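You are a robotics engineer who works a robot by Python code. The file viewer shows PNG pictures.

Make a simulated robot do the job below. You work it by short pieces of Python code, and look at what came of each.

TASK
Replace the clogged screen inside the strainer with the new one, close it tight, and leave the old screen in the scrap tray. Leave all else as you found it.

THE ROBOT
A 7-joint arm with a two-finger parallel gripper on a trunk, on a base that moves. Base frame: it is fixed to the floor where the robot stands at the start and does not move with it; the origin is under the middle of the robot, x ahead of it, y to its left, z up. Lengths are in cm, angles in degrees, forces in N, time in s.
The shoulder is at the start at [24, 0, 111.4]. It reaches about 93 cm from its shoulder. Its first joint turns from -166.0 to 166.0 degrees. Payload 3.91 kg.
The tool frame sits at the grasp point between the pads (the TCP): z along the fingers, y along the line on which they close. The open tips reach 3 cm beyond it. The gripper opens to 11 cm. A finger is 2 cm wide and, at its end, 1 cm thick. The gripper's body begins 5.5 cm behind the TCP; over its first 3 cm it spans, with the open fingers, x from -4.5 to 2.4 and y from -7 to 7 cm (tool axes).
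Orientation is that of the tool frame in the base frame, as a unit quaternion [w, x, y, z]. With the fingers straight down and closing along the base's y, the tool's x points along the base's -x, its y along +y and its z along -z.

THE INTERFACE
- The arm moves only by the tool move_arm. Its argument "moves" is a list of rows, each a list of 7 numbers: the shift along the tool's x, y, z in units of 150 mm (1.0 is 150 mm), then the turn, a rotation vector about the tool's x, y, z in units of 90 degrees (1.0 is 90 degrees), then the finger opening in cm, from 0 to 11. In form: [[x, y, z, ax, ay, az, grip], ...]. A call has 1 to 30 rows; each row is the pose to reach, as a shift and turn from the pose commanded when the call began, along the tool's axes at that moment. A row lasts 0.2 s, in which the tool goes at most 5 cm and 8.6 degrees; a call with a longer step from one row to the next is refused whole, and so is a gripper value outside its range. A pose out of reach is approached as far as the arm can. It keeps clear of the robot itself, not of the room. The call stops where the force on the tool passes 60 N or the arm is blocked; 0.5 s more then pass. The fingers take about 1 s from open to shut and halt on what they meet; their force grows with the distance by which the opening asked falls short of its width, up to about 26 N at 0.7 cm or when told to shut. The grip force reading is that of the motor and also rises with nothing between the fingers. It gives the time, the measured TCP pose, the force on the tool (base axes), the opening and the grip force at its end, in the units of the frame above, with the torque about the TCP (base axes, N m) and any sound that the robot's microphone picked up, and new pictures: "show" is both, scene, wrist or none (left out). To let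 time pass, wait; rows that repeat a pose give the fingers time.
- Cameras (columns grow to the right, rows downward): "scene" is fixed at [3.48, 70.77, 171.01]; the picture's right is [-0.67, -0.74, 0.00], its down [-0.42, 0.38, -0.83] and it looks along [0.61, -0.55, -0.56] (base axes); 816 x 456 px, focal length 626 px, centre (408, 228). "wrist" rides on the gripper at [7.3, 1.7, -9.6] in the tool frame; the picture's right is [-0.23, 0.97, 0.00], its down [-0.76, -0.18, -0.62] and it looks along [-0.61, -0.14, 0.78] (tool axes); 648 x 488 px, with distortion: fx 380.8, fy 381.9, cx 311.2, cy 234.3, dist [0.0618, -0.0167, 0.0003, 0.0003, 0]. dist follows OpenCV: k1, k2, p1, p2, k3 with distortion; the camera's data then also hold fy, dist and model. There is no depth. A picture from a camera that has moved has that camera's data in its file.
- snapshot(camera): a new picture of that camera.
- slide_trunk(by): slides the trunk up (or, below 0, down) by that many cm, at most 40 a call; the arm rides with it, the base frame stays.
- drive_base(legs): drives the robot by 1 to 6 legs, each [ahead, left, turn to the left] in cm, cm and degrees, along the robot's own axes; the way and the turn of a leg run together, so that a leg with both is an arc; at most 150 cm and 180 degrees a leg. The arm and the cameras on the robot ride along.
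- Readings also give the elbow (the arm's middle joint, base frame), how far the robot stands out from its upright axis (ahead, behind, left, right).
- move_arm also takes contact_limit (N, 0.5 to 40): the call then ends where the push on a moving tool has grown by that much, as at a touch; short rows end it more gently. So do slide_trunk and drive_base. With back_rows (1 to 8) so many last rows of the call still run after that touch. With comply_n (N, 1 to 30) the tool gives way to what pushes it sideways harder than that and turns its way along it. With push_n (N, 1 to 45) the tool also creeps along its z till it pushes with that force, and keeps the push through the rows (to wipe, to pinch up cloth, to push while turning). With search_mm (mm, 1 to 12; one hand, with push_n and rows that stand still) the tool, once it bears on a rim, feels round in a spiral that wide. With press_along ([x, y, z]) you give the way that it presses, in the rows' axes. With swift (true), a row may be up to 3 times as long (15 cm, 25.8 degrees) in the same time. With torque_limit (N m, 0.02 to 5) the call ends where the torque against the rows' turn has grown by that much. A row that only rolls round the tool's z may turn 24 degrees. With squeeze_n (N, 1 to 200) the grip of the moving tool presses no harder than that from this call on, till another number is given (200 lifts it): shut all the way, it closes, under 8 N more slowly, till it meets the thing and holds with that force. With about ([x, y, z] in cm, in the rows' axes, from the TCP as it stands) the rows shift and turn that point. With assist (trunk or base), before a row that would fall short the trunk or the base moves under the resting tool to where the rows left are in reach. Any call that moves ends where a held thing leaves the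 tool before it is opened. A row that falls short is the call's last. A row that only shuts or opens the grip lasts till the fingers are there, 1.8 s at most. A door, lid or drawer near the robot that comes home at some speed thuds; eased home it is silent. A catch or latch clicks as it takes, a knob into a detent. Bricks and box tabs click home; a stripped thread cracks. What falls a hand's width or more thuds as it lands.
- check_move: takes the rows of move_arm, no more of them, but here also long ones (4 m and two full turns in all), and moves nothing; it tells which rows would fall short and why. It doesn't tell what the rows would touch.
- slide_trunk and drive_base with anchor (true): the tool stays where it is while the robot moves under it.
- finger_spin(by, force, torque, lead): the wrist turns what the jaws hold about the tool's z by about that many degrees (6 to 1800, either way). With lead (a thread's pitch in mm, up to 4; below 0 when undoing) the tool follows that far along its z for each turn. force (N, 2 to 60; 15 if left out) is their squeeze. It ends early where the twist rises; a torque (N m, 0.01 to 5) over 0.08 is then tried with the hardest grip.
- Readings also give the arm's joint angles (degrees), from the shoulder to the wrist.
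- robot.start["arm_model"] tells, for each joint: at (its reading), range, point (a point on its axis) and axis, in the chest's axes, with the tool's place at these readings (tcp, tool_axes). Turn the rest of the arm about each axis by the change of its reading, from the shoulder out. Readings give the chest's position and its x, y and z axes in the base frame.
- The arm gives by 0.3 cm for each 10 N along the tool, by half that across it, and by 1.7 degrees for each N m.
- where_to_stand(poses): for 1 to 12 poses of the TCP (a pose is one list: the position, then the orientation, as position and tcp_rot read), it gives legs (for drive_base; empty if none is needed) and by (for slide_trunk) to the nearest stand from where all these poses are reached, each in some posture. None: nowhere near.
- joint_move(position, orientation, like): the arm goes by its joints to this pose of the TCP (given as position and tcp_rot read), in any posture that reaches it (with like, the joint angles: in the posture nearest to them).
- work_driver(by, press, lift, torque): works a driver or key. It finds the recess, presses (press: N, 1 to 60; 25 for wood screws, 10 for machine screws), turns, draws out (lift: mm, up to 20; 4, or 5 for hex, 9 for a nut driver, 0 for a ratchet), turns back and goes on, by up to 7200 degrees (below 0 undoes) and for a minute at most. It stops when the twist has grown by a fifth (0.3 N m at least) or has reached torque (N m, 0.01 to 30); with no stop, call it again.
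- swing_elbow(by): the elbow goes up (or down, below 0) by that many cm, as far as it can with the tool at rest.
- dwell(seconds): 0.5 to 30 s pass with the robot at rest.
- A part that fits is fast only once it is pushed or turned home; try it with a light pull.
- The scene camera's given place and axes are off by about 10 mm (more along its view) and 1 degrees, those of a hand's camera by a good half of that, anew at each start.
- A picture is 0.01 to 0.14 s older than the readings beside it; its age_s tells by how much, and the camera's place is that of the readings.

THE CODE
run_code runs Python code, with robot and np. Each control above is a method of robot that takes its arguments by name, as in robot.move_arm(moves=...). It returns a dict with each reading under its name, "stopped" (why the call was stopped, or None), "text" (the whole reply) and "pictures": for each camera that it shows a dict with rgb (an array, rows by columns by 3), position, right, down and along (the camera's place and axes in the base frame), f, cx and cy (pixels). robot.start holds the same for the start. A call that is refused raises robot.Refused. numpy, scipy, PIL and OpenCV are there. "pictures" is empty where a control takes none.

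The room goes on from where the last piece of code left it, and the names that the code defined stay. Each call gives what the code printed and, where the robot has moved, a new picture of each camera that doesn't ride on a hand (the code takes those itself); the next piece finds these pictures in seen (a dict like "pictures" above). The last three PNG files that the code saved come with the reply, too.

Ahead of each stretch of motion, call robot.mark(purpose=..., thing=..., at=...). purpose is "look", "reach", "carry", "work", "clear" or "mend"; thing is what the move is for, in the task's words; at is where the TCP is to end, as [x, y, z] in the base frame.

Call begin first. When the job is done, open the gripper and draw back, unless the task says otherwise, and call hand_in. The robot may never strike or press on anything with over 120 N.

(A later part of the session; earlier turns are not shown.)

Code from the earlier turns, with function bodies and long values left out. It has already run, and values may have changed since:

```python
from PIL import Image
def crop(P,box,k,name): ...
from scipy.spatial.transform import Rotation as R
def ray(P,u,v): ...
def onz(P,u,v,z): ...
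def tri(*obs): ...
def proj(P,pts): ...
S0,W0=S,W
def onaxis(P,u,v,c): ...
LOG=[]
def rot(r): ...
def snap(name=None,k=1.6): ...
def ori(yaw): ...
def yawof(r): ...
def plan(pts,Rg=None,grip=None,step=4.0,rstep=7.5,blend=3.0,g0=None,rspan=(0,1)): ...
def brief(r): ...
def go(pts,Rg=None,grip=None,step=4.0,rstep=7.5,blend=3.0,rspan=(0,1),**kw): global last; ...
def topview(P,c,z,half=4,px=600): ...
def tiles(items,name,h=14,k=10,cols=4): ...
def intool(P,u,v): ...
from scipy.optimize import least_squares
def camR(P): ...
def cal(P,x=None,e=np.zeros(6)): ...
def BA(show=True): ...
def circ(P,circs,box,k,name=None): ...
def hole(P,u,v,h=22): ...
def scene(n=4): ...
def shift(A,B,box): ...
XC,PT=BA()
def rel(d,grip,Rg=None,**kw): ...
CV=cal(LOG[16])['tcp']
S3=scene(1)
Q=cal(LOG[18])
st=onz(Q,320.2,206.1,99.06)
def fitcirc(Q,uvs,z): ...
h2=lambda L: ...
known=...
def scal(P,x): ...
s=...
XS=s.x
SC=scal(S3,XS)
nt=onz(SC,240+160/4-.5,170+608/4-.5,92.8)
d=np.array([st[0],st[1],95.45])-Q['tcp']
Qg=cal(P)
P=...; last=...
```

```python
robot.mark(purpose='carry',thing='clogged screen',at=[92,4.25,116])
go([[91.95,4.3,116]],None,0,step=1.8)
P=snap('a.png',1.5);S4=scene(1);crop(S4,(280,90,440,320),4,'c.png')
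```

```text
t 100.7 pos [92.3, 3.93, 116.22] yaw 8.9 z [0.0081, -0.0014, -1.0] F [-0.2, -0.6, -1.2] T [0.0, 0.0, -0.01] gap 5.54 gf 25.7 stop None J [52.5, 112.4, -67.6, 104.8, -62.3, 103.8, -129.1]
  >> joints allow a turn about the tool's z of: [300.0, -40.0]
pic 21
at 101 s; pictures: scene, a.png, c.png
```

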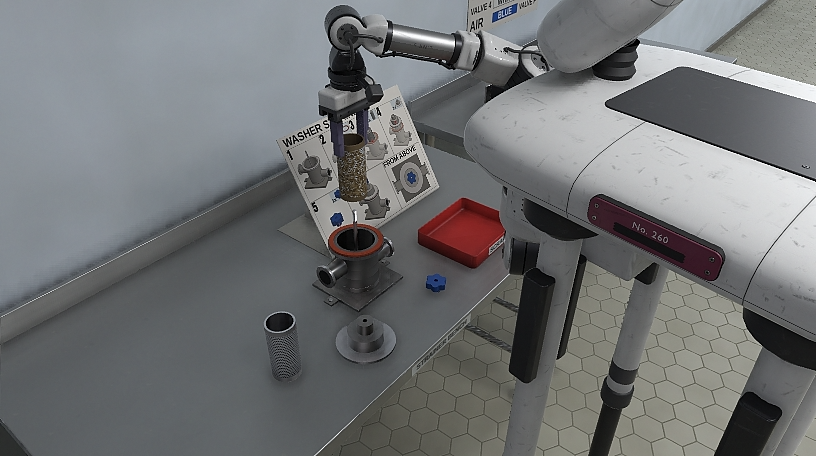

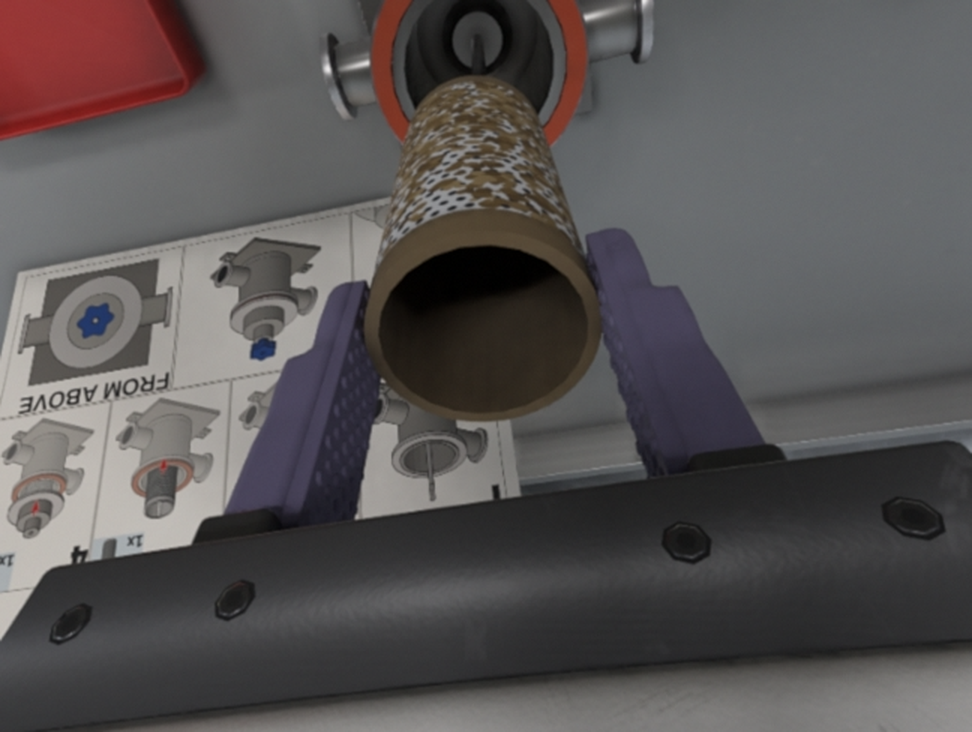

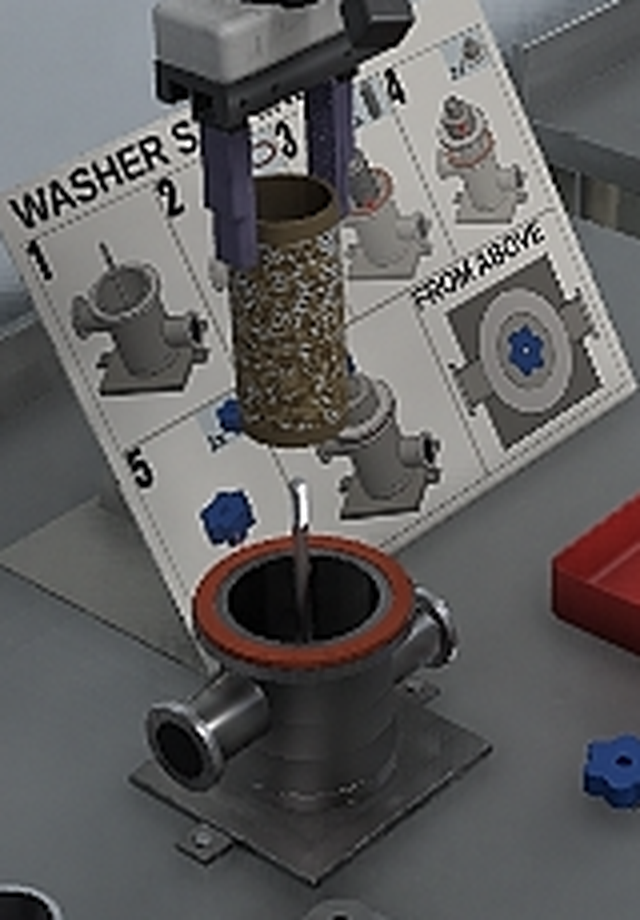

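```python
a=LOG[21]['rgb'][0:110,240:400].astype(float);Image.fromarray(np.clip((a/255)**0.55*300,0,255).astype(np.uint8)).resize((960,660),Image.BICUBIC).save('b.png')
robot.mark(purpose='carry',thing='clogged screen to the scrap tray',at=[87.3,-26.9,94.3])
Rg=R.from_euler('z',-24,degrees=True)*rot(last)
go([[88,-23,115.5],[87.3,-26.9,104],[87.3,-26.9,96.2]],Rg,0,step=3,blend=7)
P=snap()
if last['stopped'] is None:
    rel([0,0,-3.2],0,step=0.3,contact_limit=3)
P=snap('a.png',1.5);crop(scene(1),(400,130,540,290),5,'c.png')
```

```text
t 104.5 pos [86.96, -26.69, 96.06] yaw -15.3 z [-0.0025, -0.0037, -1.0] F [-0.2, 0.4, -1.4] T [0.03, -0.02, -0.03] gap 5.54 gf 25.7 stop None J [91.5, 95.5, -85.9, 112.5, -83.6, 91.8, -143.9]
  >> joints allow a turn about the tool's z of: [250.0, -20.0]
pic 22
t 107.0 pos [87.02, -26.6, 93.85] yaw -15.3 z [-0.0005, -0.004, -1.0] F [0.0, -0.5, 0.6] T [-0.01, -0.02, 0.02] gap 5.54 gf 25.6 stop stopped in row 10: the force on the tool changed by as much as was asked; the commanded pose now lies on the row's line, as far along as the tool got J [91.3, 94.0, -88.2, 112.8, -85.8, 90.2, -143.7]
  >> joints allow a turn about the tool's z of: [310.0, -20.0]
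  >> stopped in row 10: the force on the tool changed by as much as was asked; the commanded pose now lies on the row's line, as far along as the tool got
pic 23
at 107 s; pictures: scene, b.png, a.png, c.png
```

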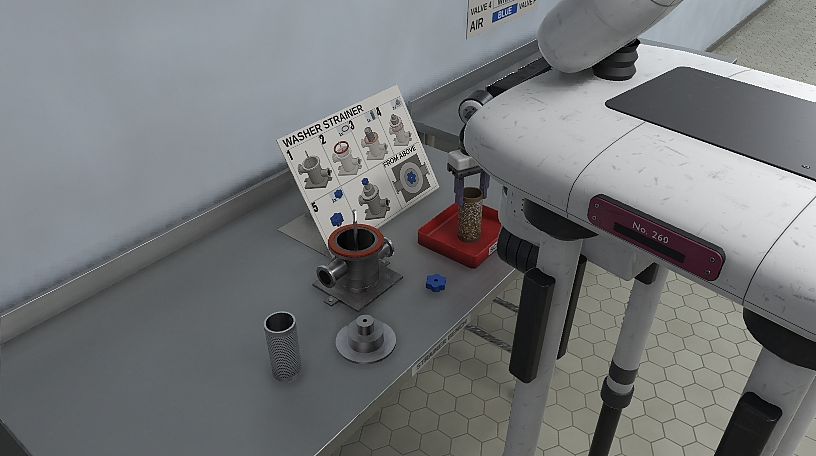

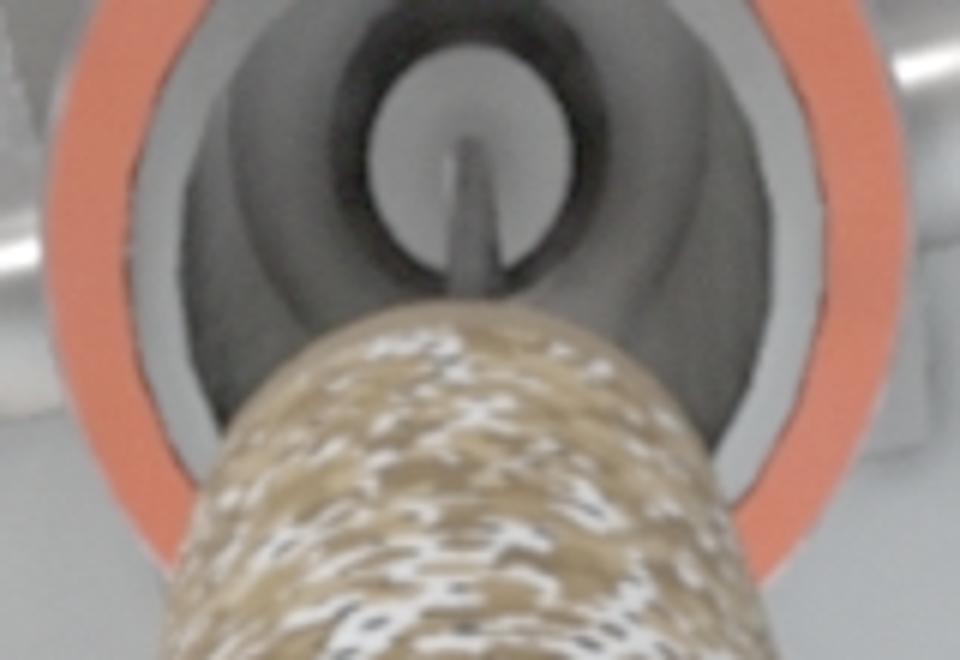

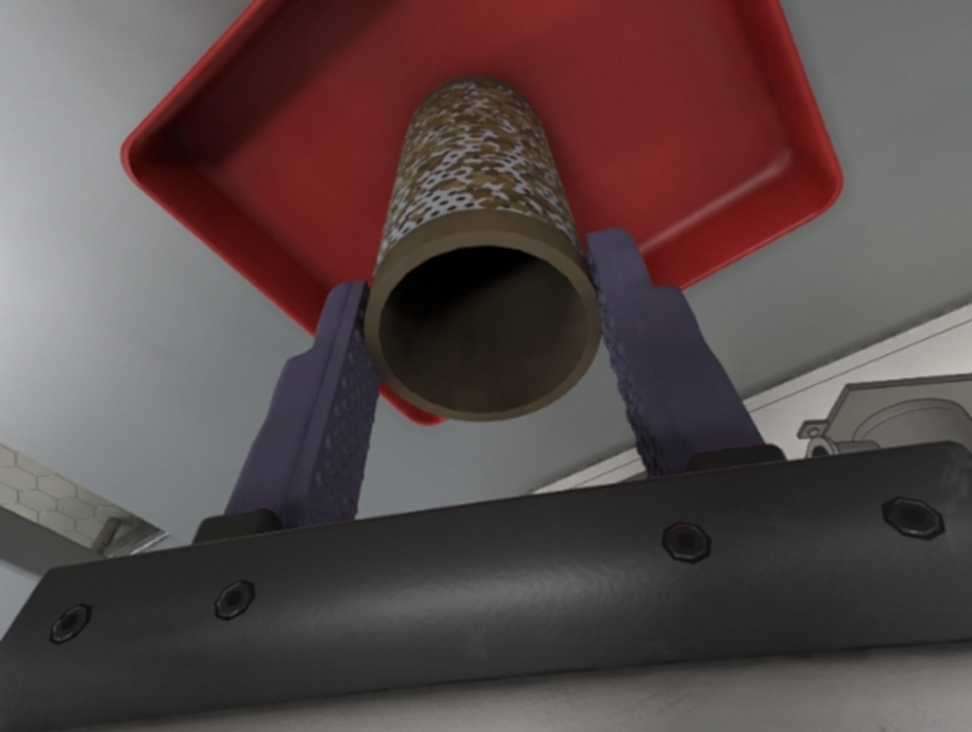

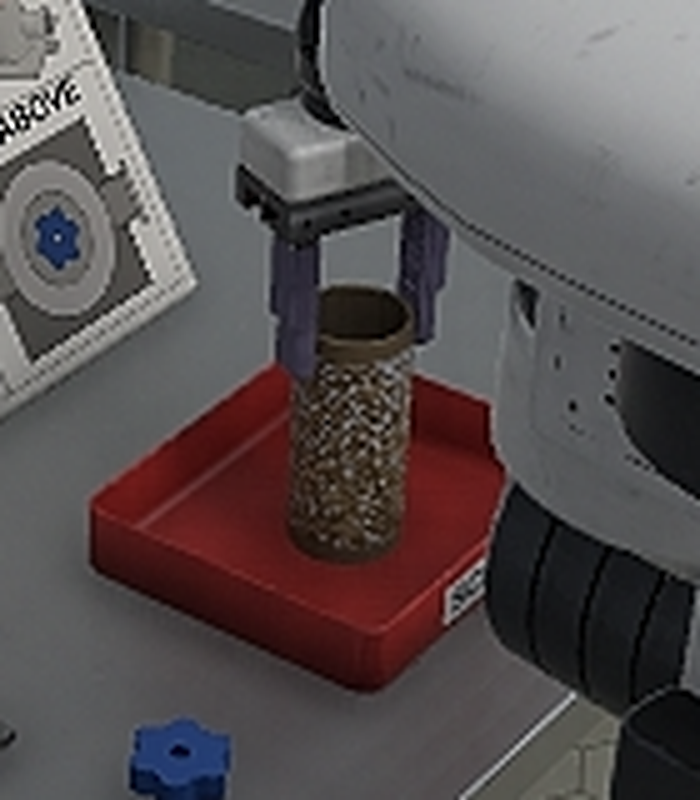

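```python
robot.mark(purpose='clear',thing='clogged screen',at=[87,-26.6,93.85])
last=robot.move_arm(moves=[[0,0,0,0,0,0,7.5]]);brief(last)
pts=[[87,-26.6,104],[80.4,30.8,104],[80.4,30.8,98]]
ck=robot.check_move(moves=plan(pts,ori(9),7.5,step=4,blend=5))['text'];print(ck)
if 'every row' in ck:
    robot.mark(purpose='reach',thing='new screen',at=[80.4,30.8,93.6])
    go(pts,ori(9),7.5,step=4,blend=5,rspan=(0.12,0.9))
    P=snap('a.png',2)
```

```text
t 107.5 pos [86.96, -26.51, 93.8] yaw -15.3 z [-0.0005, -0.004, -1.0] F [0.7, 0.3, -0.3] T [-0.03, 0.02, 0.01] gap 7.53 gf 0.1 stop None J [91.4, 94.0, -88.1, 113.0, -85.8, 90.2, -143.5]
  >> mean force: [0.32, -0.05, -0.01]
  >> joints allow a turn about the tool's z of: [310.0, -20.0]
every row is in reach
t 111.8 pos [80.32, 30.71, 98.38] yaw 9.2 z [0.002, 0.0002, -1.0] F [0.0, 0.1, 0.4] T [-0.02, 0.03, -0.04] gap 7.53 gf 0.0 stop None J [13.6, 105.4, -88.1, 116.3, -75.4, 84.9, -87.3]
  >> joints allow a turn about the tool's z of: [260.0, -80.0]
pic 24
at 112 s; pictures: scene, a.png
```

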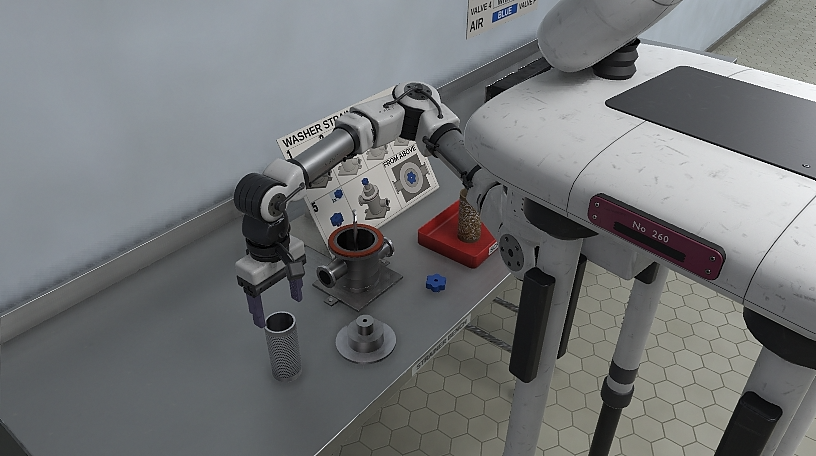

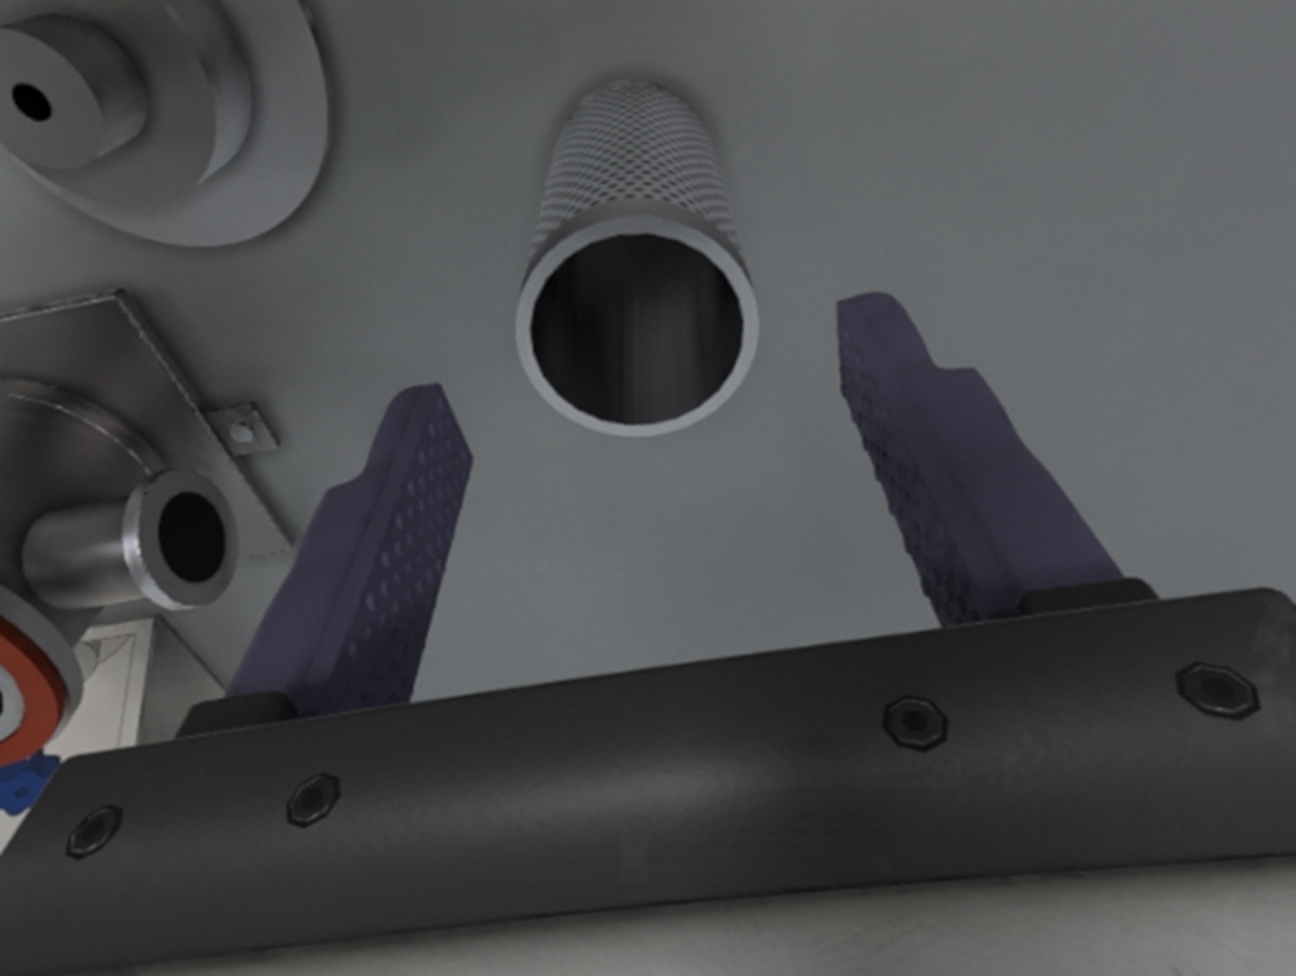

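```python
Q=cal(LOG[24]);print(Q['tcp'],last['elbow'])
uv=h2([(516,327),(759,325),(637,216),(638,437)])
for z in (92.3,92.6,92.9): print(fitcirc(Q,uv,z))
c=fitcirc(Q,uv,92.55)
circ(Q,[(c[0],c[1],92.55,2.77),(c[0],c[1],80,2.77)],(220,20,420,230),4,'b.png')
d=np.array([c[0],c[1],93.65])-Q['tcp'];print(d)
assert np.linalg.norm(d[:2])<0.6
robot.mark(purpose='reach',thing='new screen',at=[float(c[0]),float(c[1]),93.65])
rel(d,7.5,ori(9),step=2)
P=snap('a.png',1.5)
```

```text
[80.19 30.73 98.4 ] [84.45, -4.83, 121.43]
[80.77 30.66 92.3   2.82]
[80.6  30.67 92.6   2.77]
[80.44 30.68 92.9   2.72]
[ 0.44 -0.07 -4.75]
t 112.9 pos [80.71, 30.47, 93.18] yaw 9.1 z [0.0018, 0.0022, -1.0] F [-0.4, 0.2, -0.4] T [0.01, -0.04, -0.03] gap 7.53 gf 0.0 stop None J [13.2, 101.9, -93.8, 116.9, -81.1, 81.2, -86.9]
  >> joints allow a turn about the tool's z of: [260.0, -80.0]
pic 25
at 113 s; pictures: scene, b.png, a.png
```

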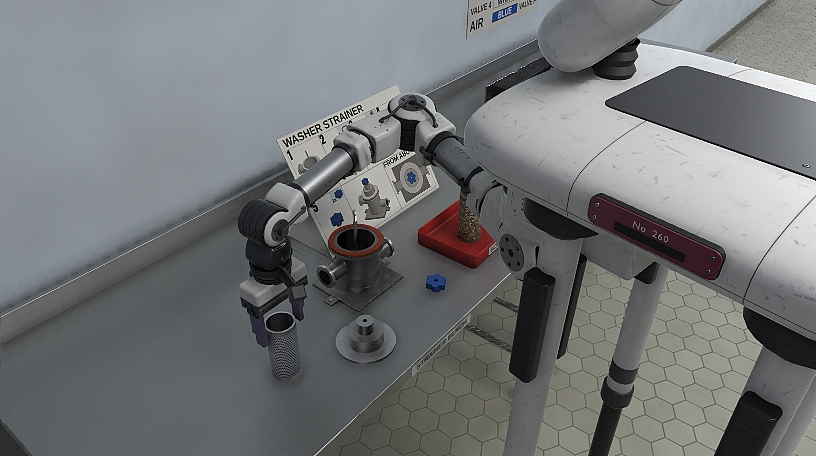

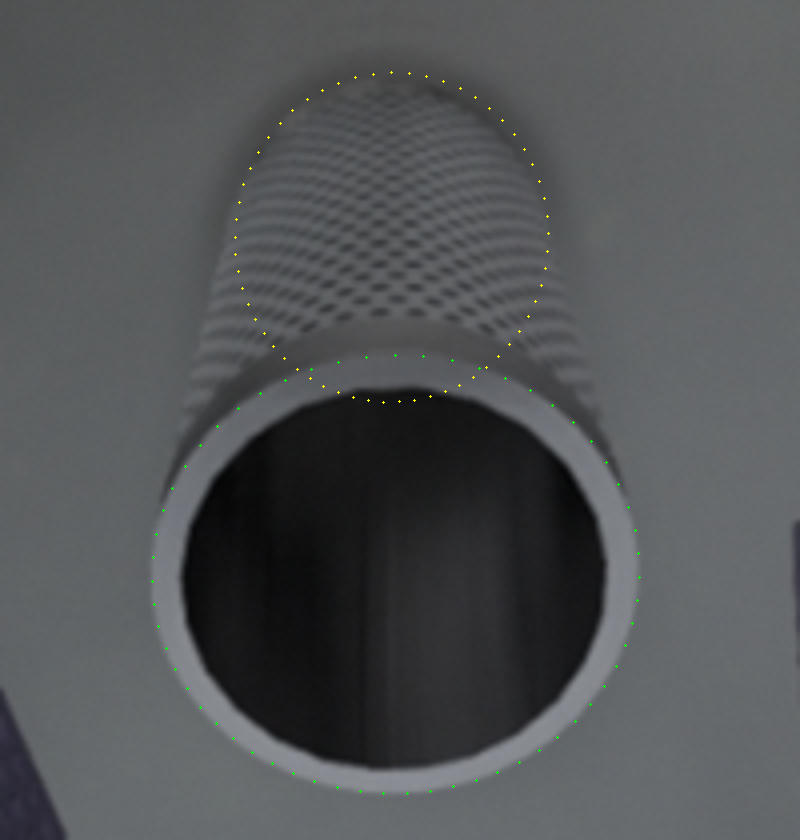

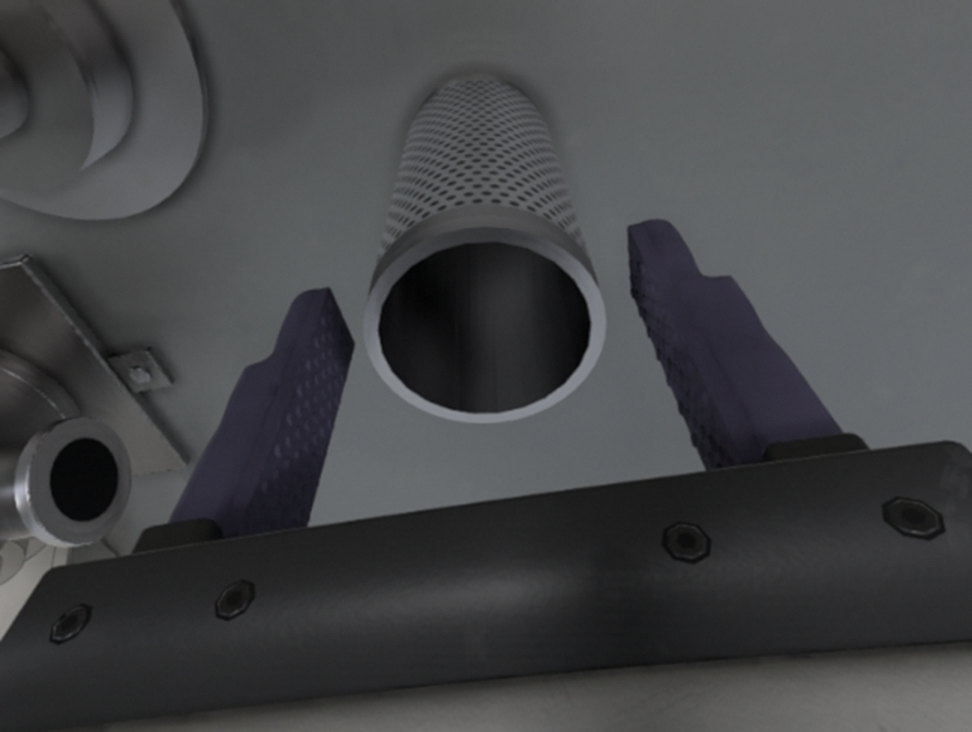

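```python
last=robot.move_arm(moves=[[0,0,0,0,0,0,0]]);brief(last)
P=snap();Qn=cal(P);print(Qn['tcp'])
assert 5.2<last['finger_gap']<5.8
robot.mark(purpose='carry',thing='new screen',at=[91.95,4.2,95.2])
go([[80.7,30.5,108],[85,20.5,116.5],[91.95,4.2,116.5],[91.95,4.2,114.3]],ori(9),0,step=3,blend=5)
P=snap('a.png',2);S5=scene(1);crop(S5,(280,90,440,320),4,'c.png')
```

```text
t 114.3 pos [80.7, 30.48, 93.2] yaw 9.2 z [0.0018, 0.0022, -1.0] F [0.6, 0.6, -0.2] T [-0.01, -0.02, -0.02] gap 5.51 gf 26.0 stop None J [13.2, 102.0, -93.8, 116.9, -81.1, 81.2, -86.9]
  >> mean force: [0.06, -0.06, 0.12]
  >> joints allow a turn about the tool's z of: [260.0, -80.0]
pic 26
[80.72 30.55 93.27]
t 118.2 pos [91.74, 4.27, 114.6] yaw 8.7 z [0.0063, -0.0035, -1.0] F [0.2, -0.3, -1.7] T [0.0, 0.0, 0.02] gap 5.51 gf 25.9 stop None J [51.1, 107.9, -66.4, 107.2, -65.4, 105.9, -125.7]
  >> joints allow a turn about the tool's z of: [300.0, -50.0]
pic 27
at 118 s; pictures: scene, a.png, c.png
```

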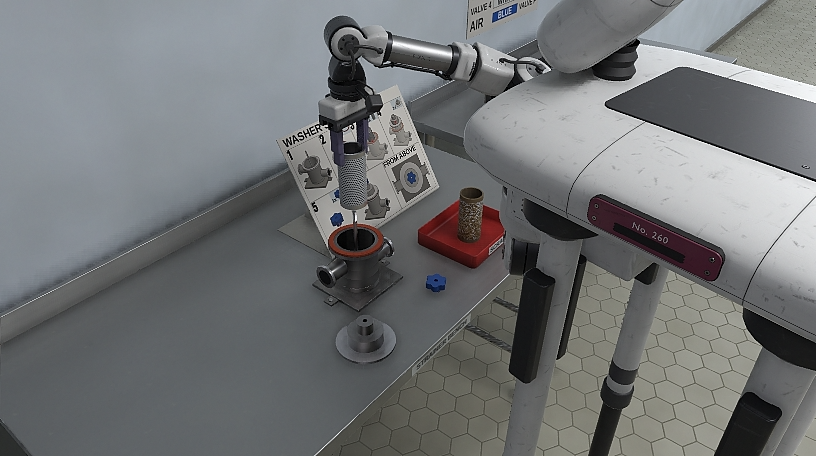

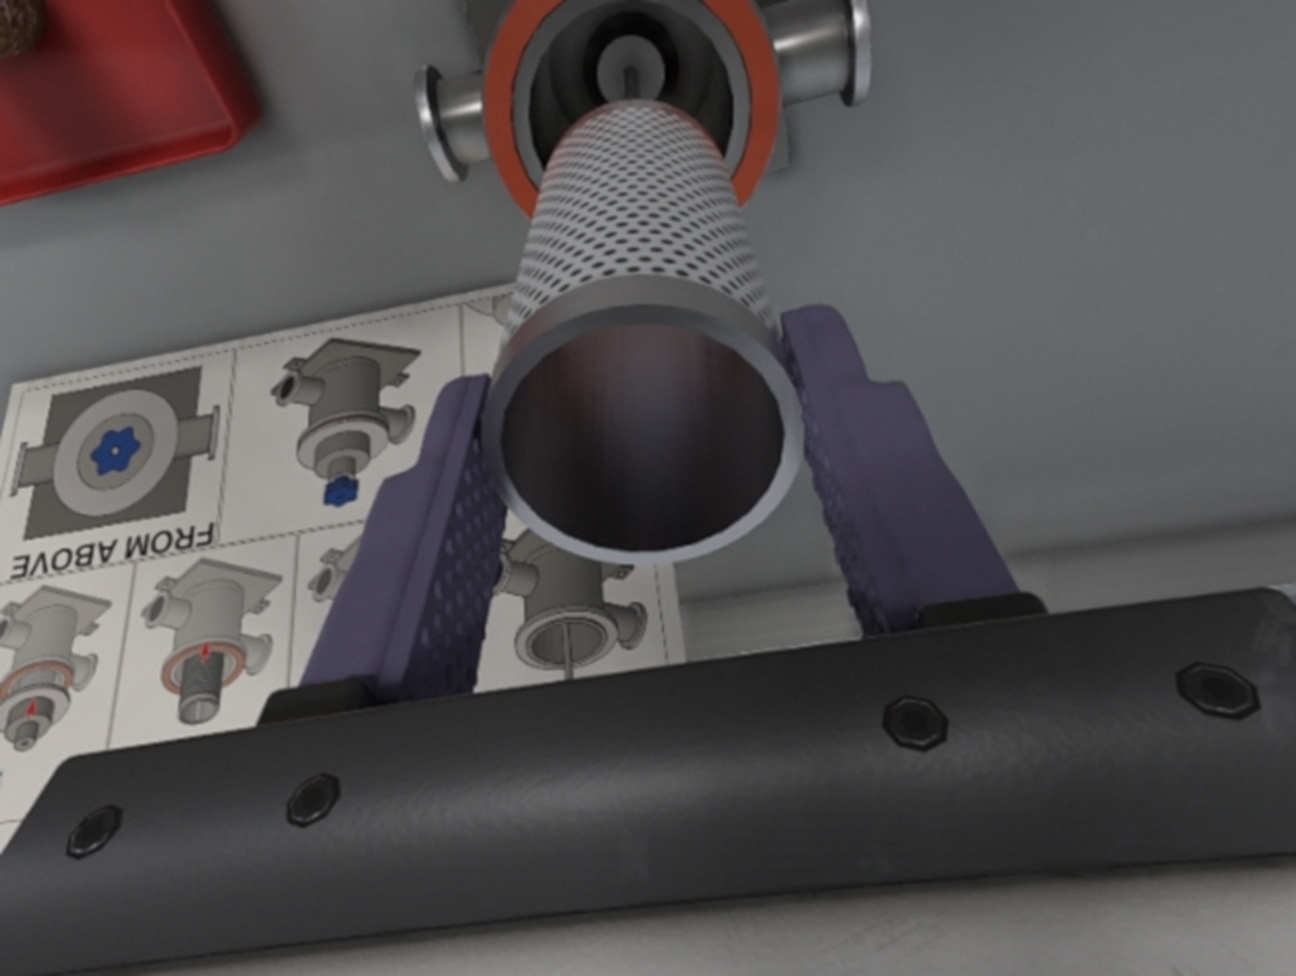

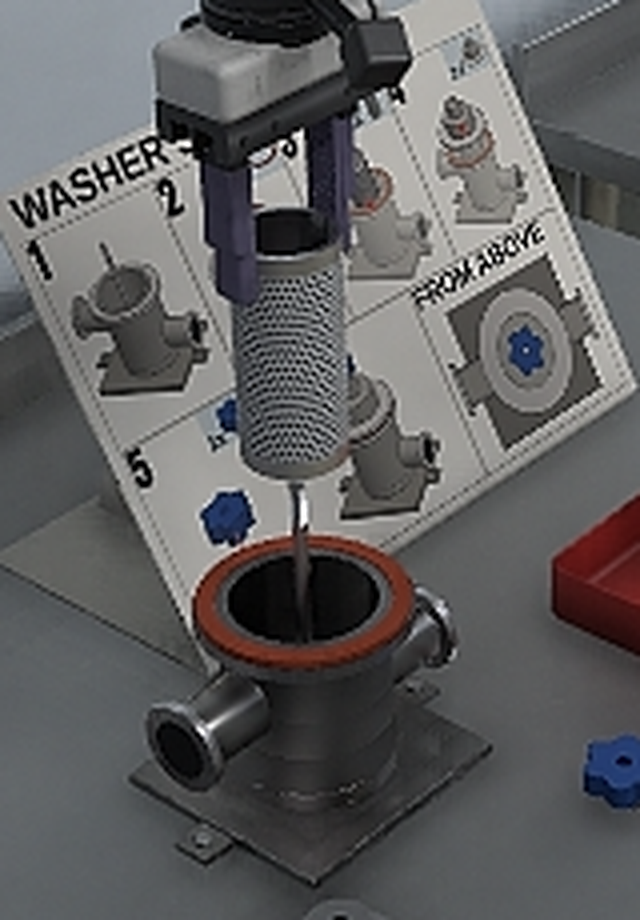

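```python
Q=cal(LOG[27]);print(Q['tcp'])
print('gasket',fitcirc(Q,h2([(485,100),(781,85),(507,8),(530,217),(742,207),(752,5)]),91.8),'boss',onz(Q,315.2,35.2,82.8))
top=fitcirc(Q,h2([(482,430),(804,430),(641,304),(646,563)]),Q['tcp'][2]-0.75);print(top)
go([[91.92,4.2,98.6]],ori(9),0,step=2.0)
P=snap('a.png',2);Q=cal(P);print(Q['tcp'])
```

```text
[ 91.76   4.39 114.54]
gasket [91.95  4.14 91.8   5.81] boss [92.07  4.07 82.8 ]
[ 91.57   4.41 113.79   2.74]
t 120.6 pos [91.87, 4.12, 98.42] yaw 9.3 z [-0.0003, 0.004, -1.0] F [0.2, 0.4, -0.8] T [0.05, -0.02, 0.02] gap 5.51 gf 26.0 stop None J [53.4, 95.8, -81.6, 118.2, -80.8, 94.5, -124.1]
  >> joints allow a turn about the tool's z of: [300.0, -50.0]
pic 28
[91.88  4.15 98.47]
at 121 s; pictures: scene, a.png
```

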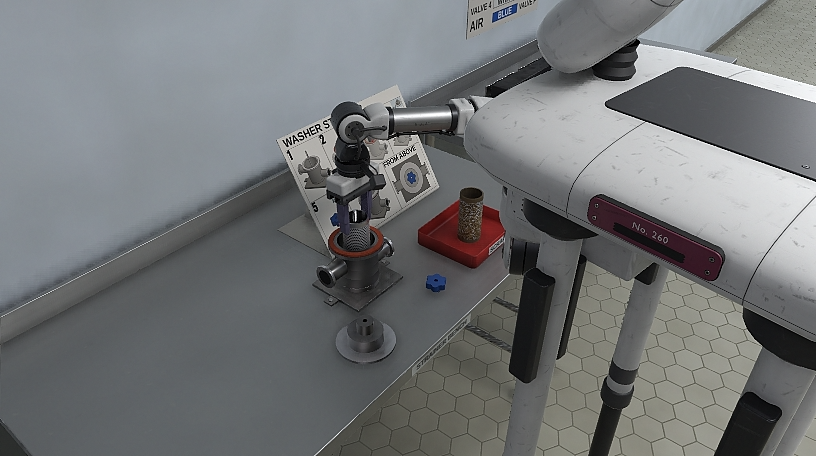

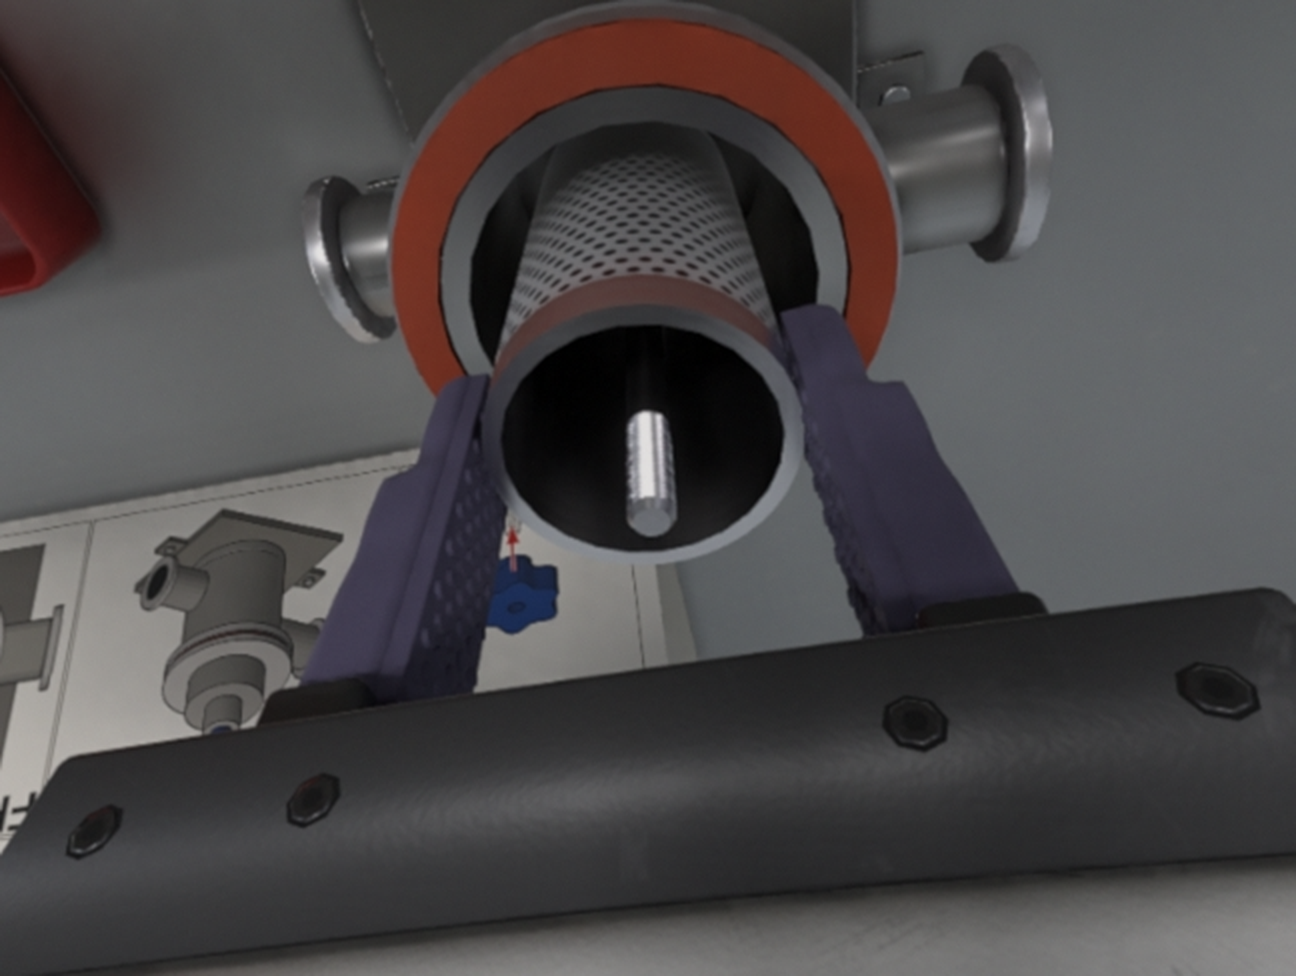

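```python
st=onz(Q,325.8,259.8,99.06);top=fitcirc(Q,h2([(482,430),(804,430),(641,304),(646,563)]),Q['tcp'][2]-0.8);print(st,top)
d=np.r_[(st-top[:3])[:2]*0.8,0];p=np.array(last['position'])
robot.mark(purpose='carry',thing='new screen',at=[92,4.2,95.2])
go([p+d+[0,0,-1],p+d+[0,0,-3.75]],None,0,step=0.35,blend=0.4,contact_limit=4)
P=snap('a.png',2);Q=cal(P);print(Q['tcp'])
S6=scene(1);tiles([(S3,355,235),(S6,355,235)],'c.png',h=35,k=8,cols=2)
```

```text
[92.08  4.3  99.06] [91.72  4.18 97.67  2.74]
t 123.6 pos [92.08, 4.2, 95.2] yaw 9.3 z [-0.0003, 0.004, -1.0] F [0.1, -0.3, 1.1] T [-0.05, -0.02, 0.05] gap 5.51 gf 25.4 stop stopped in row 12: the force on the tool changed by as much as was asked; the commanded pose now lies on the row's line, as far along as the tool got J [53.1, 93.8, -85.3, 118.5, -84.4, 92.2, -123.9]
  >> joints allow a turn about the tool's z of: [300.0, -40.0]
  >> stopped in row 12: the force on the tool changed by as much as was asked; the commanded pose now lies on the row's line, as far along as the tool got
pic 29
[92.08  4.25 95.23]
at 124 s; pictures: scene, a.png, c.png
```

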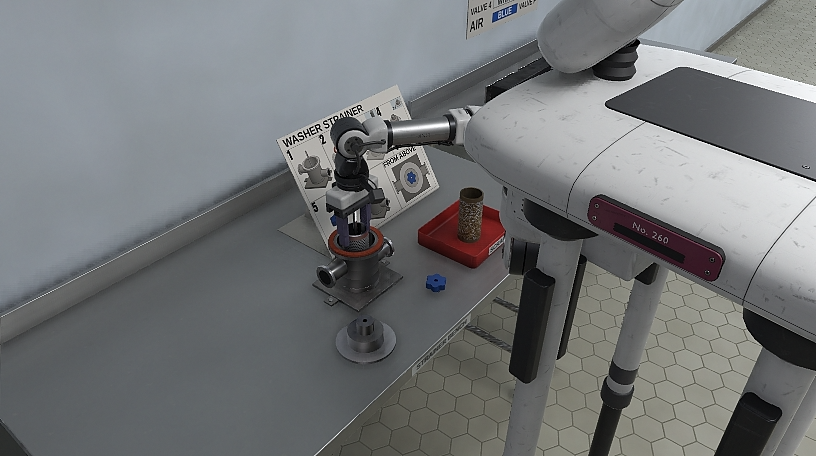

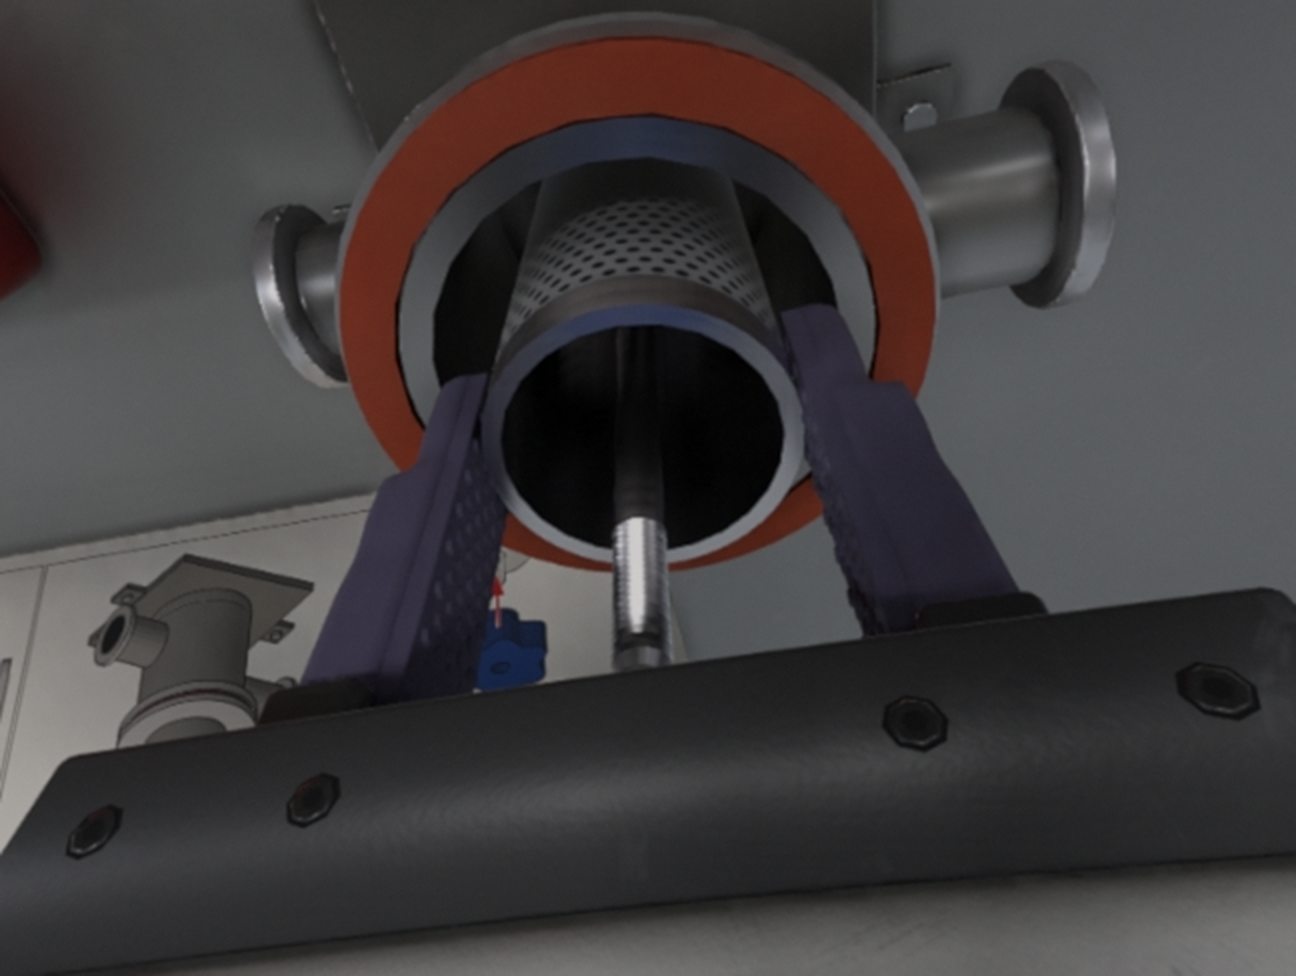

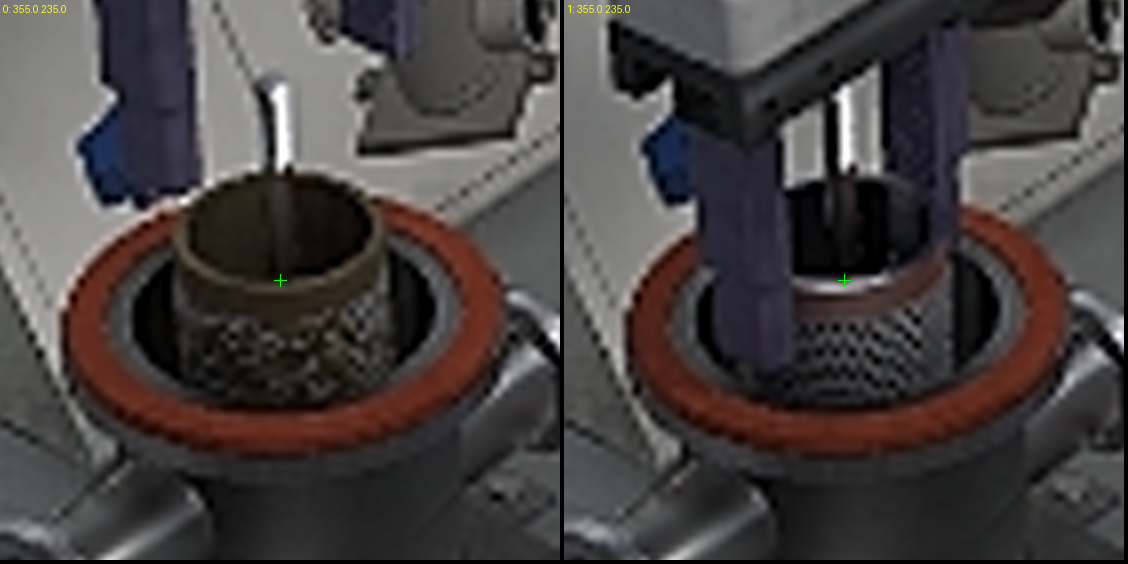

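```python
robot.mark(purpose='clear',thing='new screen',at=[92.05,4.2,95.2])
last=robot.move_arm(moves=[[0,0,0,0,0,0,6.7]]);brief(last)
P=snap('b.png',1.5)
robot.mark(purpose='reach',thing='cover of the strainer',at=[76.5,14.85,86.7])
go([[92.08,4.2,105.5],[78,13.8,104.5],[76.5,14.85,96],[76.5,14.85,90.2]],ori(9),6.7,step=3.3,blend=4)
P=snap('a.png',2);Q=cal(P);print(Q['tcp'])
```

```text
t 124.3 pos [92.09, 4.2, 95.2] yaw 9.3 z [-0.0003, 0.004, -1.0] F [0.8, -0.4, 0.1] T [0.0, 0.02, 0.01] gap 6.72 gf 0.0 stop None J [53.1, 93.8, -85.3, 118.6, -84.4, 92.2, -123.9]
  >> mean force: [0.1, 0.34, 0.39]
  >> joints allow a turn about the tool's z of: [300.0, -40.0]
pic 30
t 127.3 pos [76.51, 14.88, 90.39] yaw 8.6 z [-0.01, -0.0008, -0.9999] F [0.5, -0.6, -1.1] T [0.02, -0.01, 0.01] gap 6.72 gf 0.1 stop None J [40.3, 97.3, -93.5, 140.5, -87.4, 82.1, -89.3]
  >> joints allow a turn about the tool's z of: [260.0, -80.0]
pic 31
[76.56 14.94 90.47]
at 127 s; pictures: scene, b.png, a.png
```

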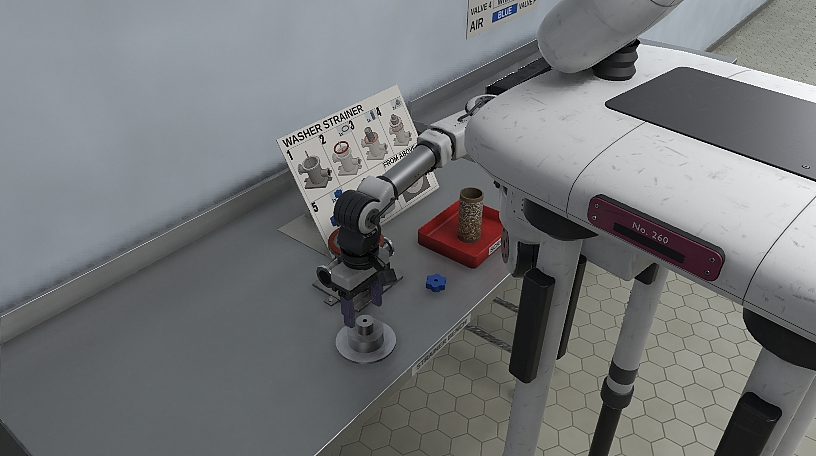

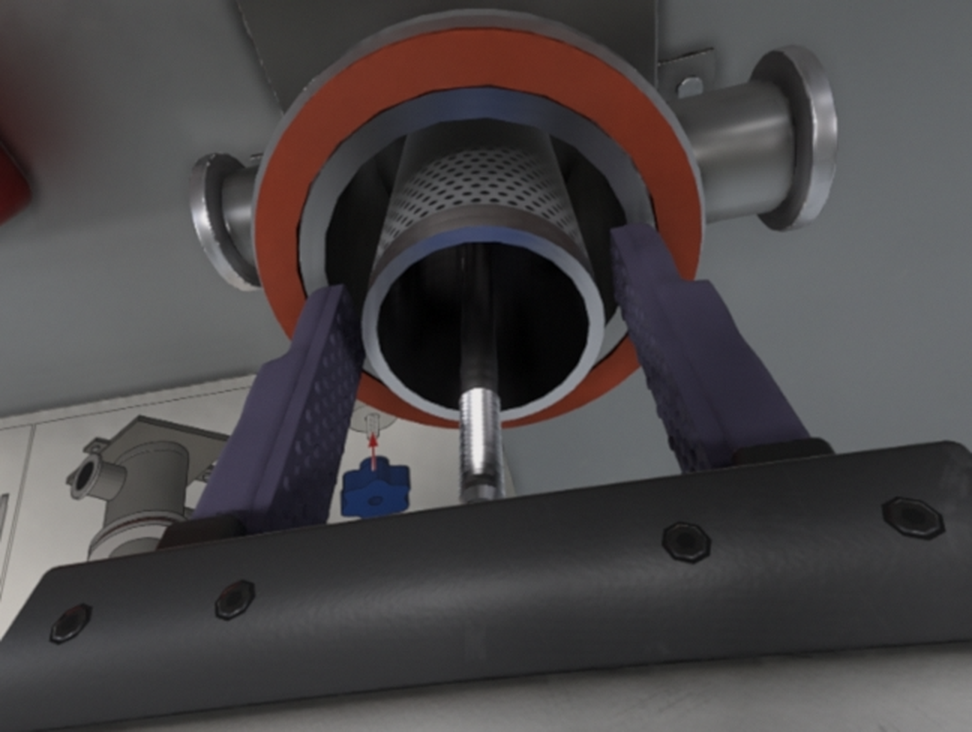

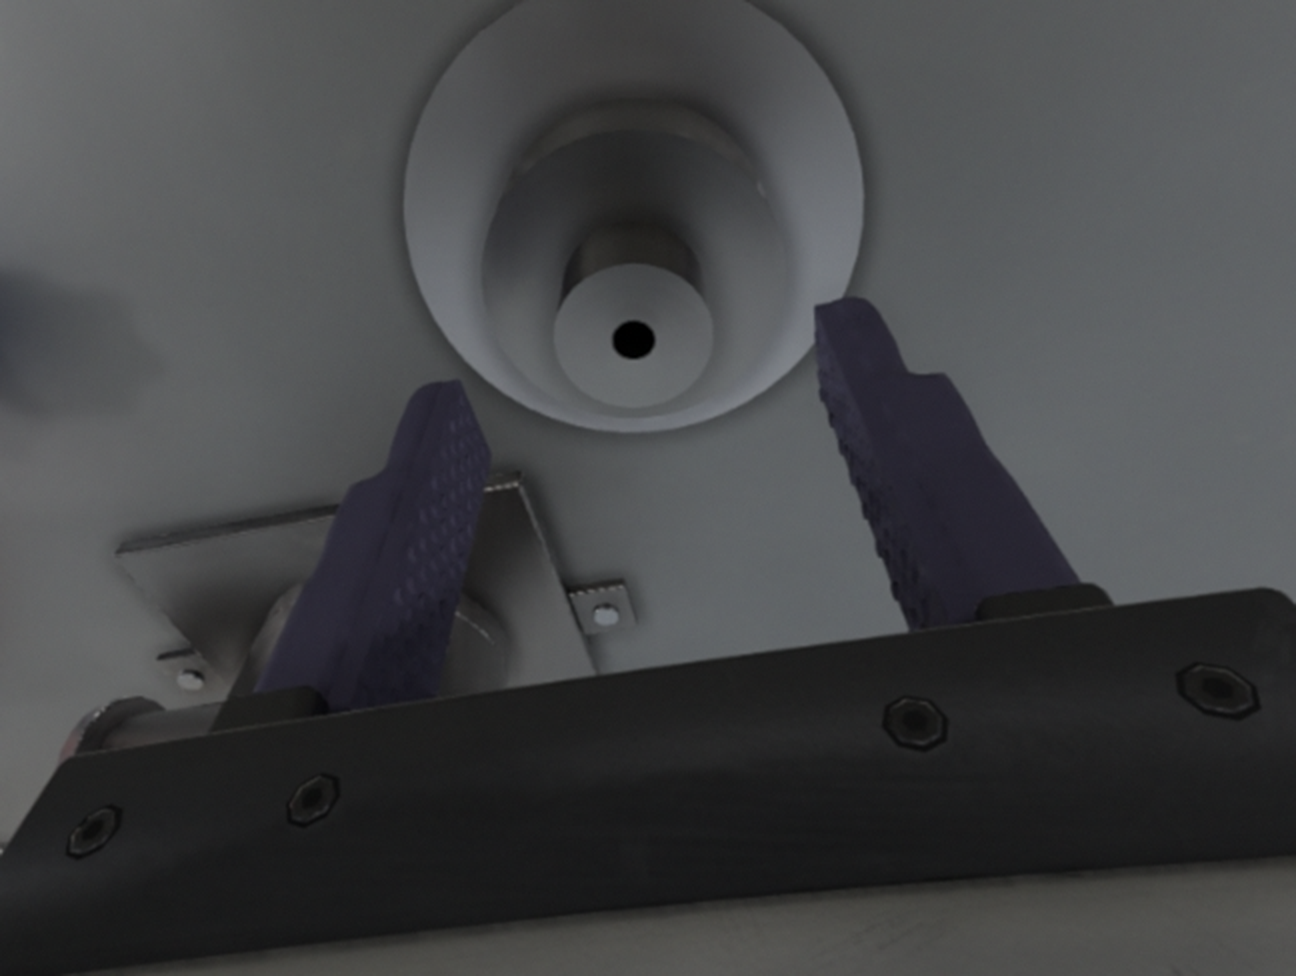

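```python
AM=robot.start['arm_model']
def fk(J):
    Rr=R.identity();t=np.zeros(3)
    for q,q0,p,a in zip(J,AM['at'],AM['point'],AM['axis']):
        Ri=R.from_rotvec(np.array(a)/np.linalg.norm(a)*(q-q0),degrees=True);ti=np.array(p)-Ri.apply(p)
        t=t+Rr.apply(ti);Rr=Rr*Ri
    Rc=R.from_euler('z',-0.38,degrees=True)
    return Rc.apply(Rr.apply(AM['tcp'])+t)+[39.76,-0.17,111.3],Rc*Rr*R.from_matrix(np.array(AM['tool_axes']).T)
p,Rf=fk(last['joint angles']);print(p,(Rf.apply([0,0,1])*1000).round(),(Q['R'].apply([0,0,1])*1000).round())
for J in ([53.6,98.0,-82.8,117.8,-79.5,92.3,-124.5],[38.6,100.2,-101.7,140.4,-92.3,74.8,-88.4],[53.1,93.8,-85.3,118.6,-84.4,92.2,-123.9]):
    p,Rf=fk(J);print(p,(Rf.apply([0,0,1])*1000).round())
c=onz(Q,316.5,169.7,85.68);print(c,fitcirc(Q,h2([(404,200),(864,200),(636,432),(520,2),(748,2)]),80.6))
d=np.array([c[0],c[1],86.7])-Q['tcp'];print(d)
Rg=ori(9)*Q['R'].inv()*rot(last)
robot.mark(purpose='reach',thing='cover of the strainer',at=[76.5,14.85,86.7])
rel(d,4.4,Rg,step=1.6)
P=snap('a.png',2);Q=cal(P);print(Q['tcp'],(Q['R'].apply([0,0,1])*1000).round())
```

```text
[76.54 14.9  90.36] [  -11.    -1. -1000.] [  -10.    -1. -1000.]
[92.11  4.1  98.5 ] [    1.     5. -1000.]
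[76.55 14.79 86.83] [   -2.    -2. -1000.]
[92.13  4.27 95.26] [    0.     2. -1000.]
[76.4  14.82 85.68] [76.38 14.8  80.6   5.97]
[-0.16 -0.12 -3.77]
t 128.5 pos [76.46, 14.7, 86.67] yaw 9.2 z [0.0022, -0.0018, -1.0] F [0.2, -1.1, -0.1] T [-0.01, 0.02, 0.01] gap 4.41 gf 0.1 stop None J [39.5, 95.2, -100.2, 140.6, -94.8, 79.6, -88.5]
  >> joints allow a turn about the tool's z of: [260.0, -80.0]
pic 32
[76.44 14.74 86.72] [    1.    -1. -1000.]
at 129 s; pictures: scene, a.png
```

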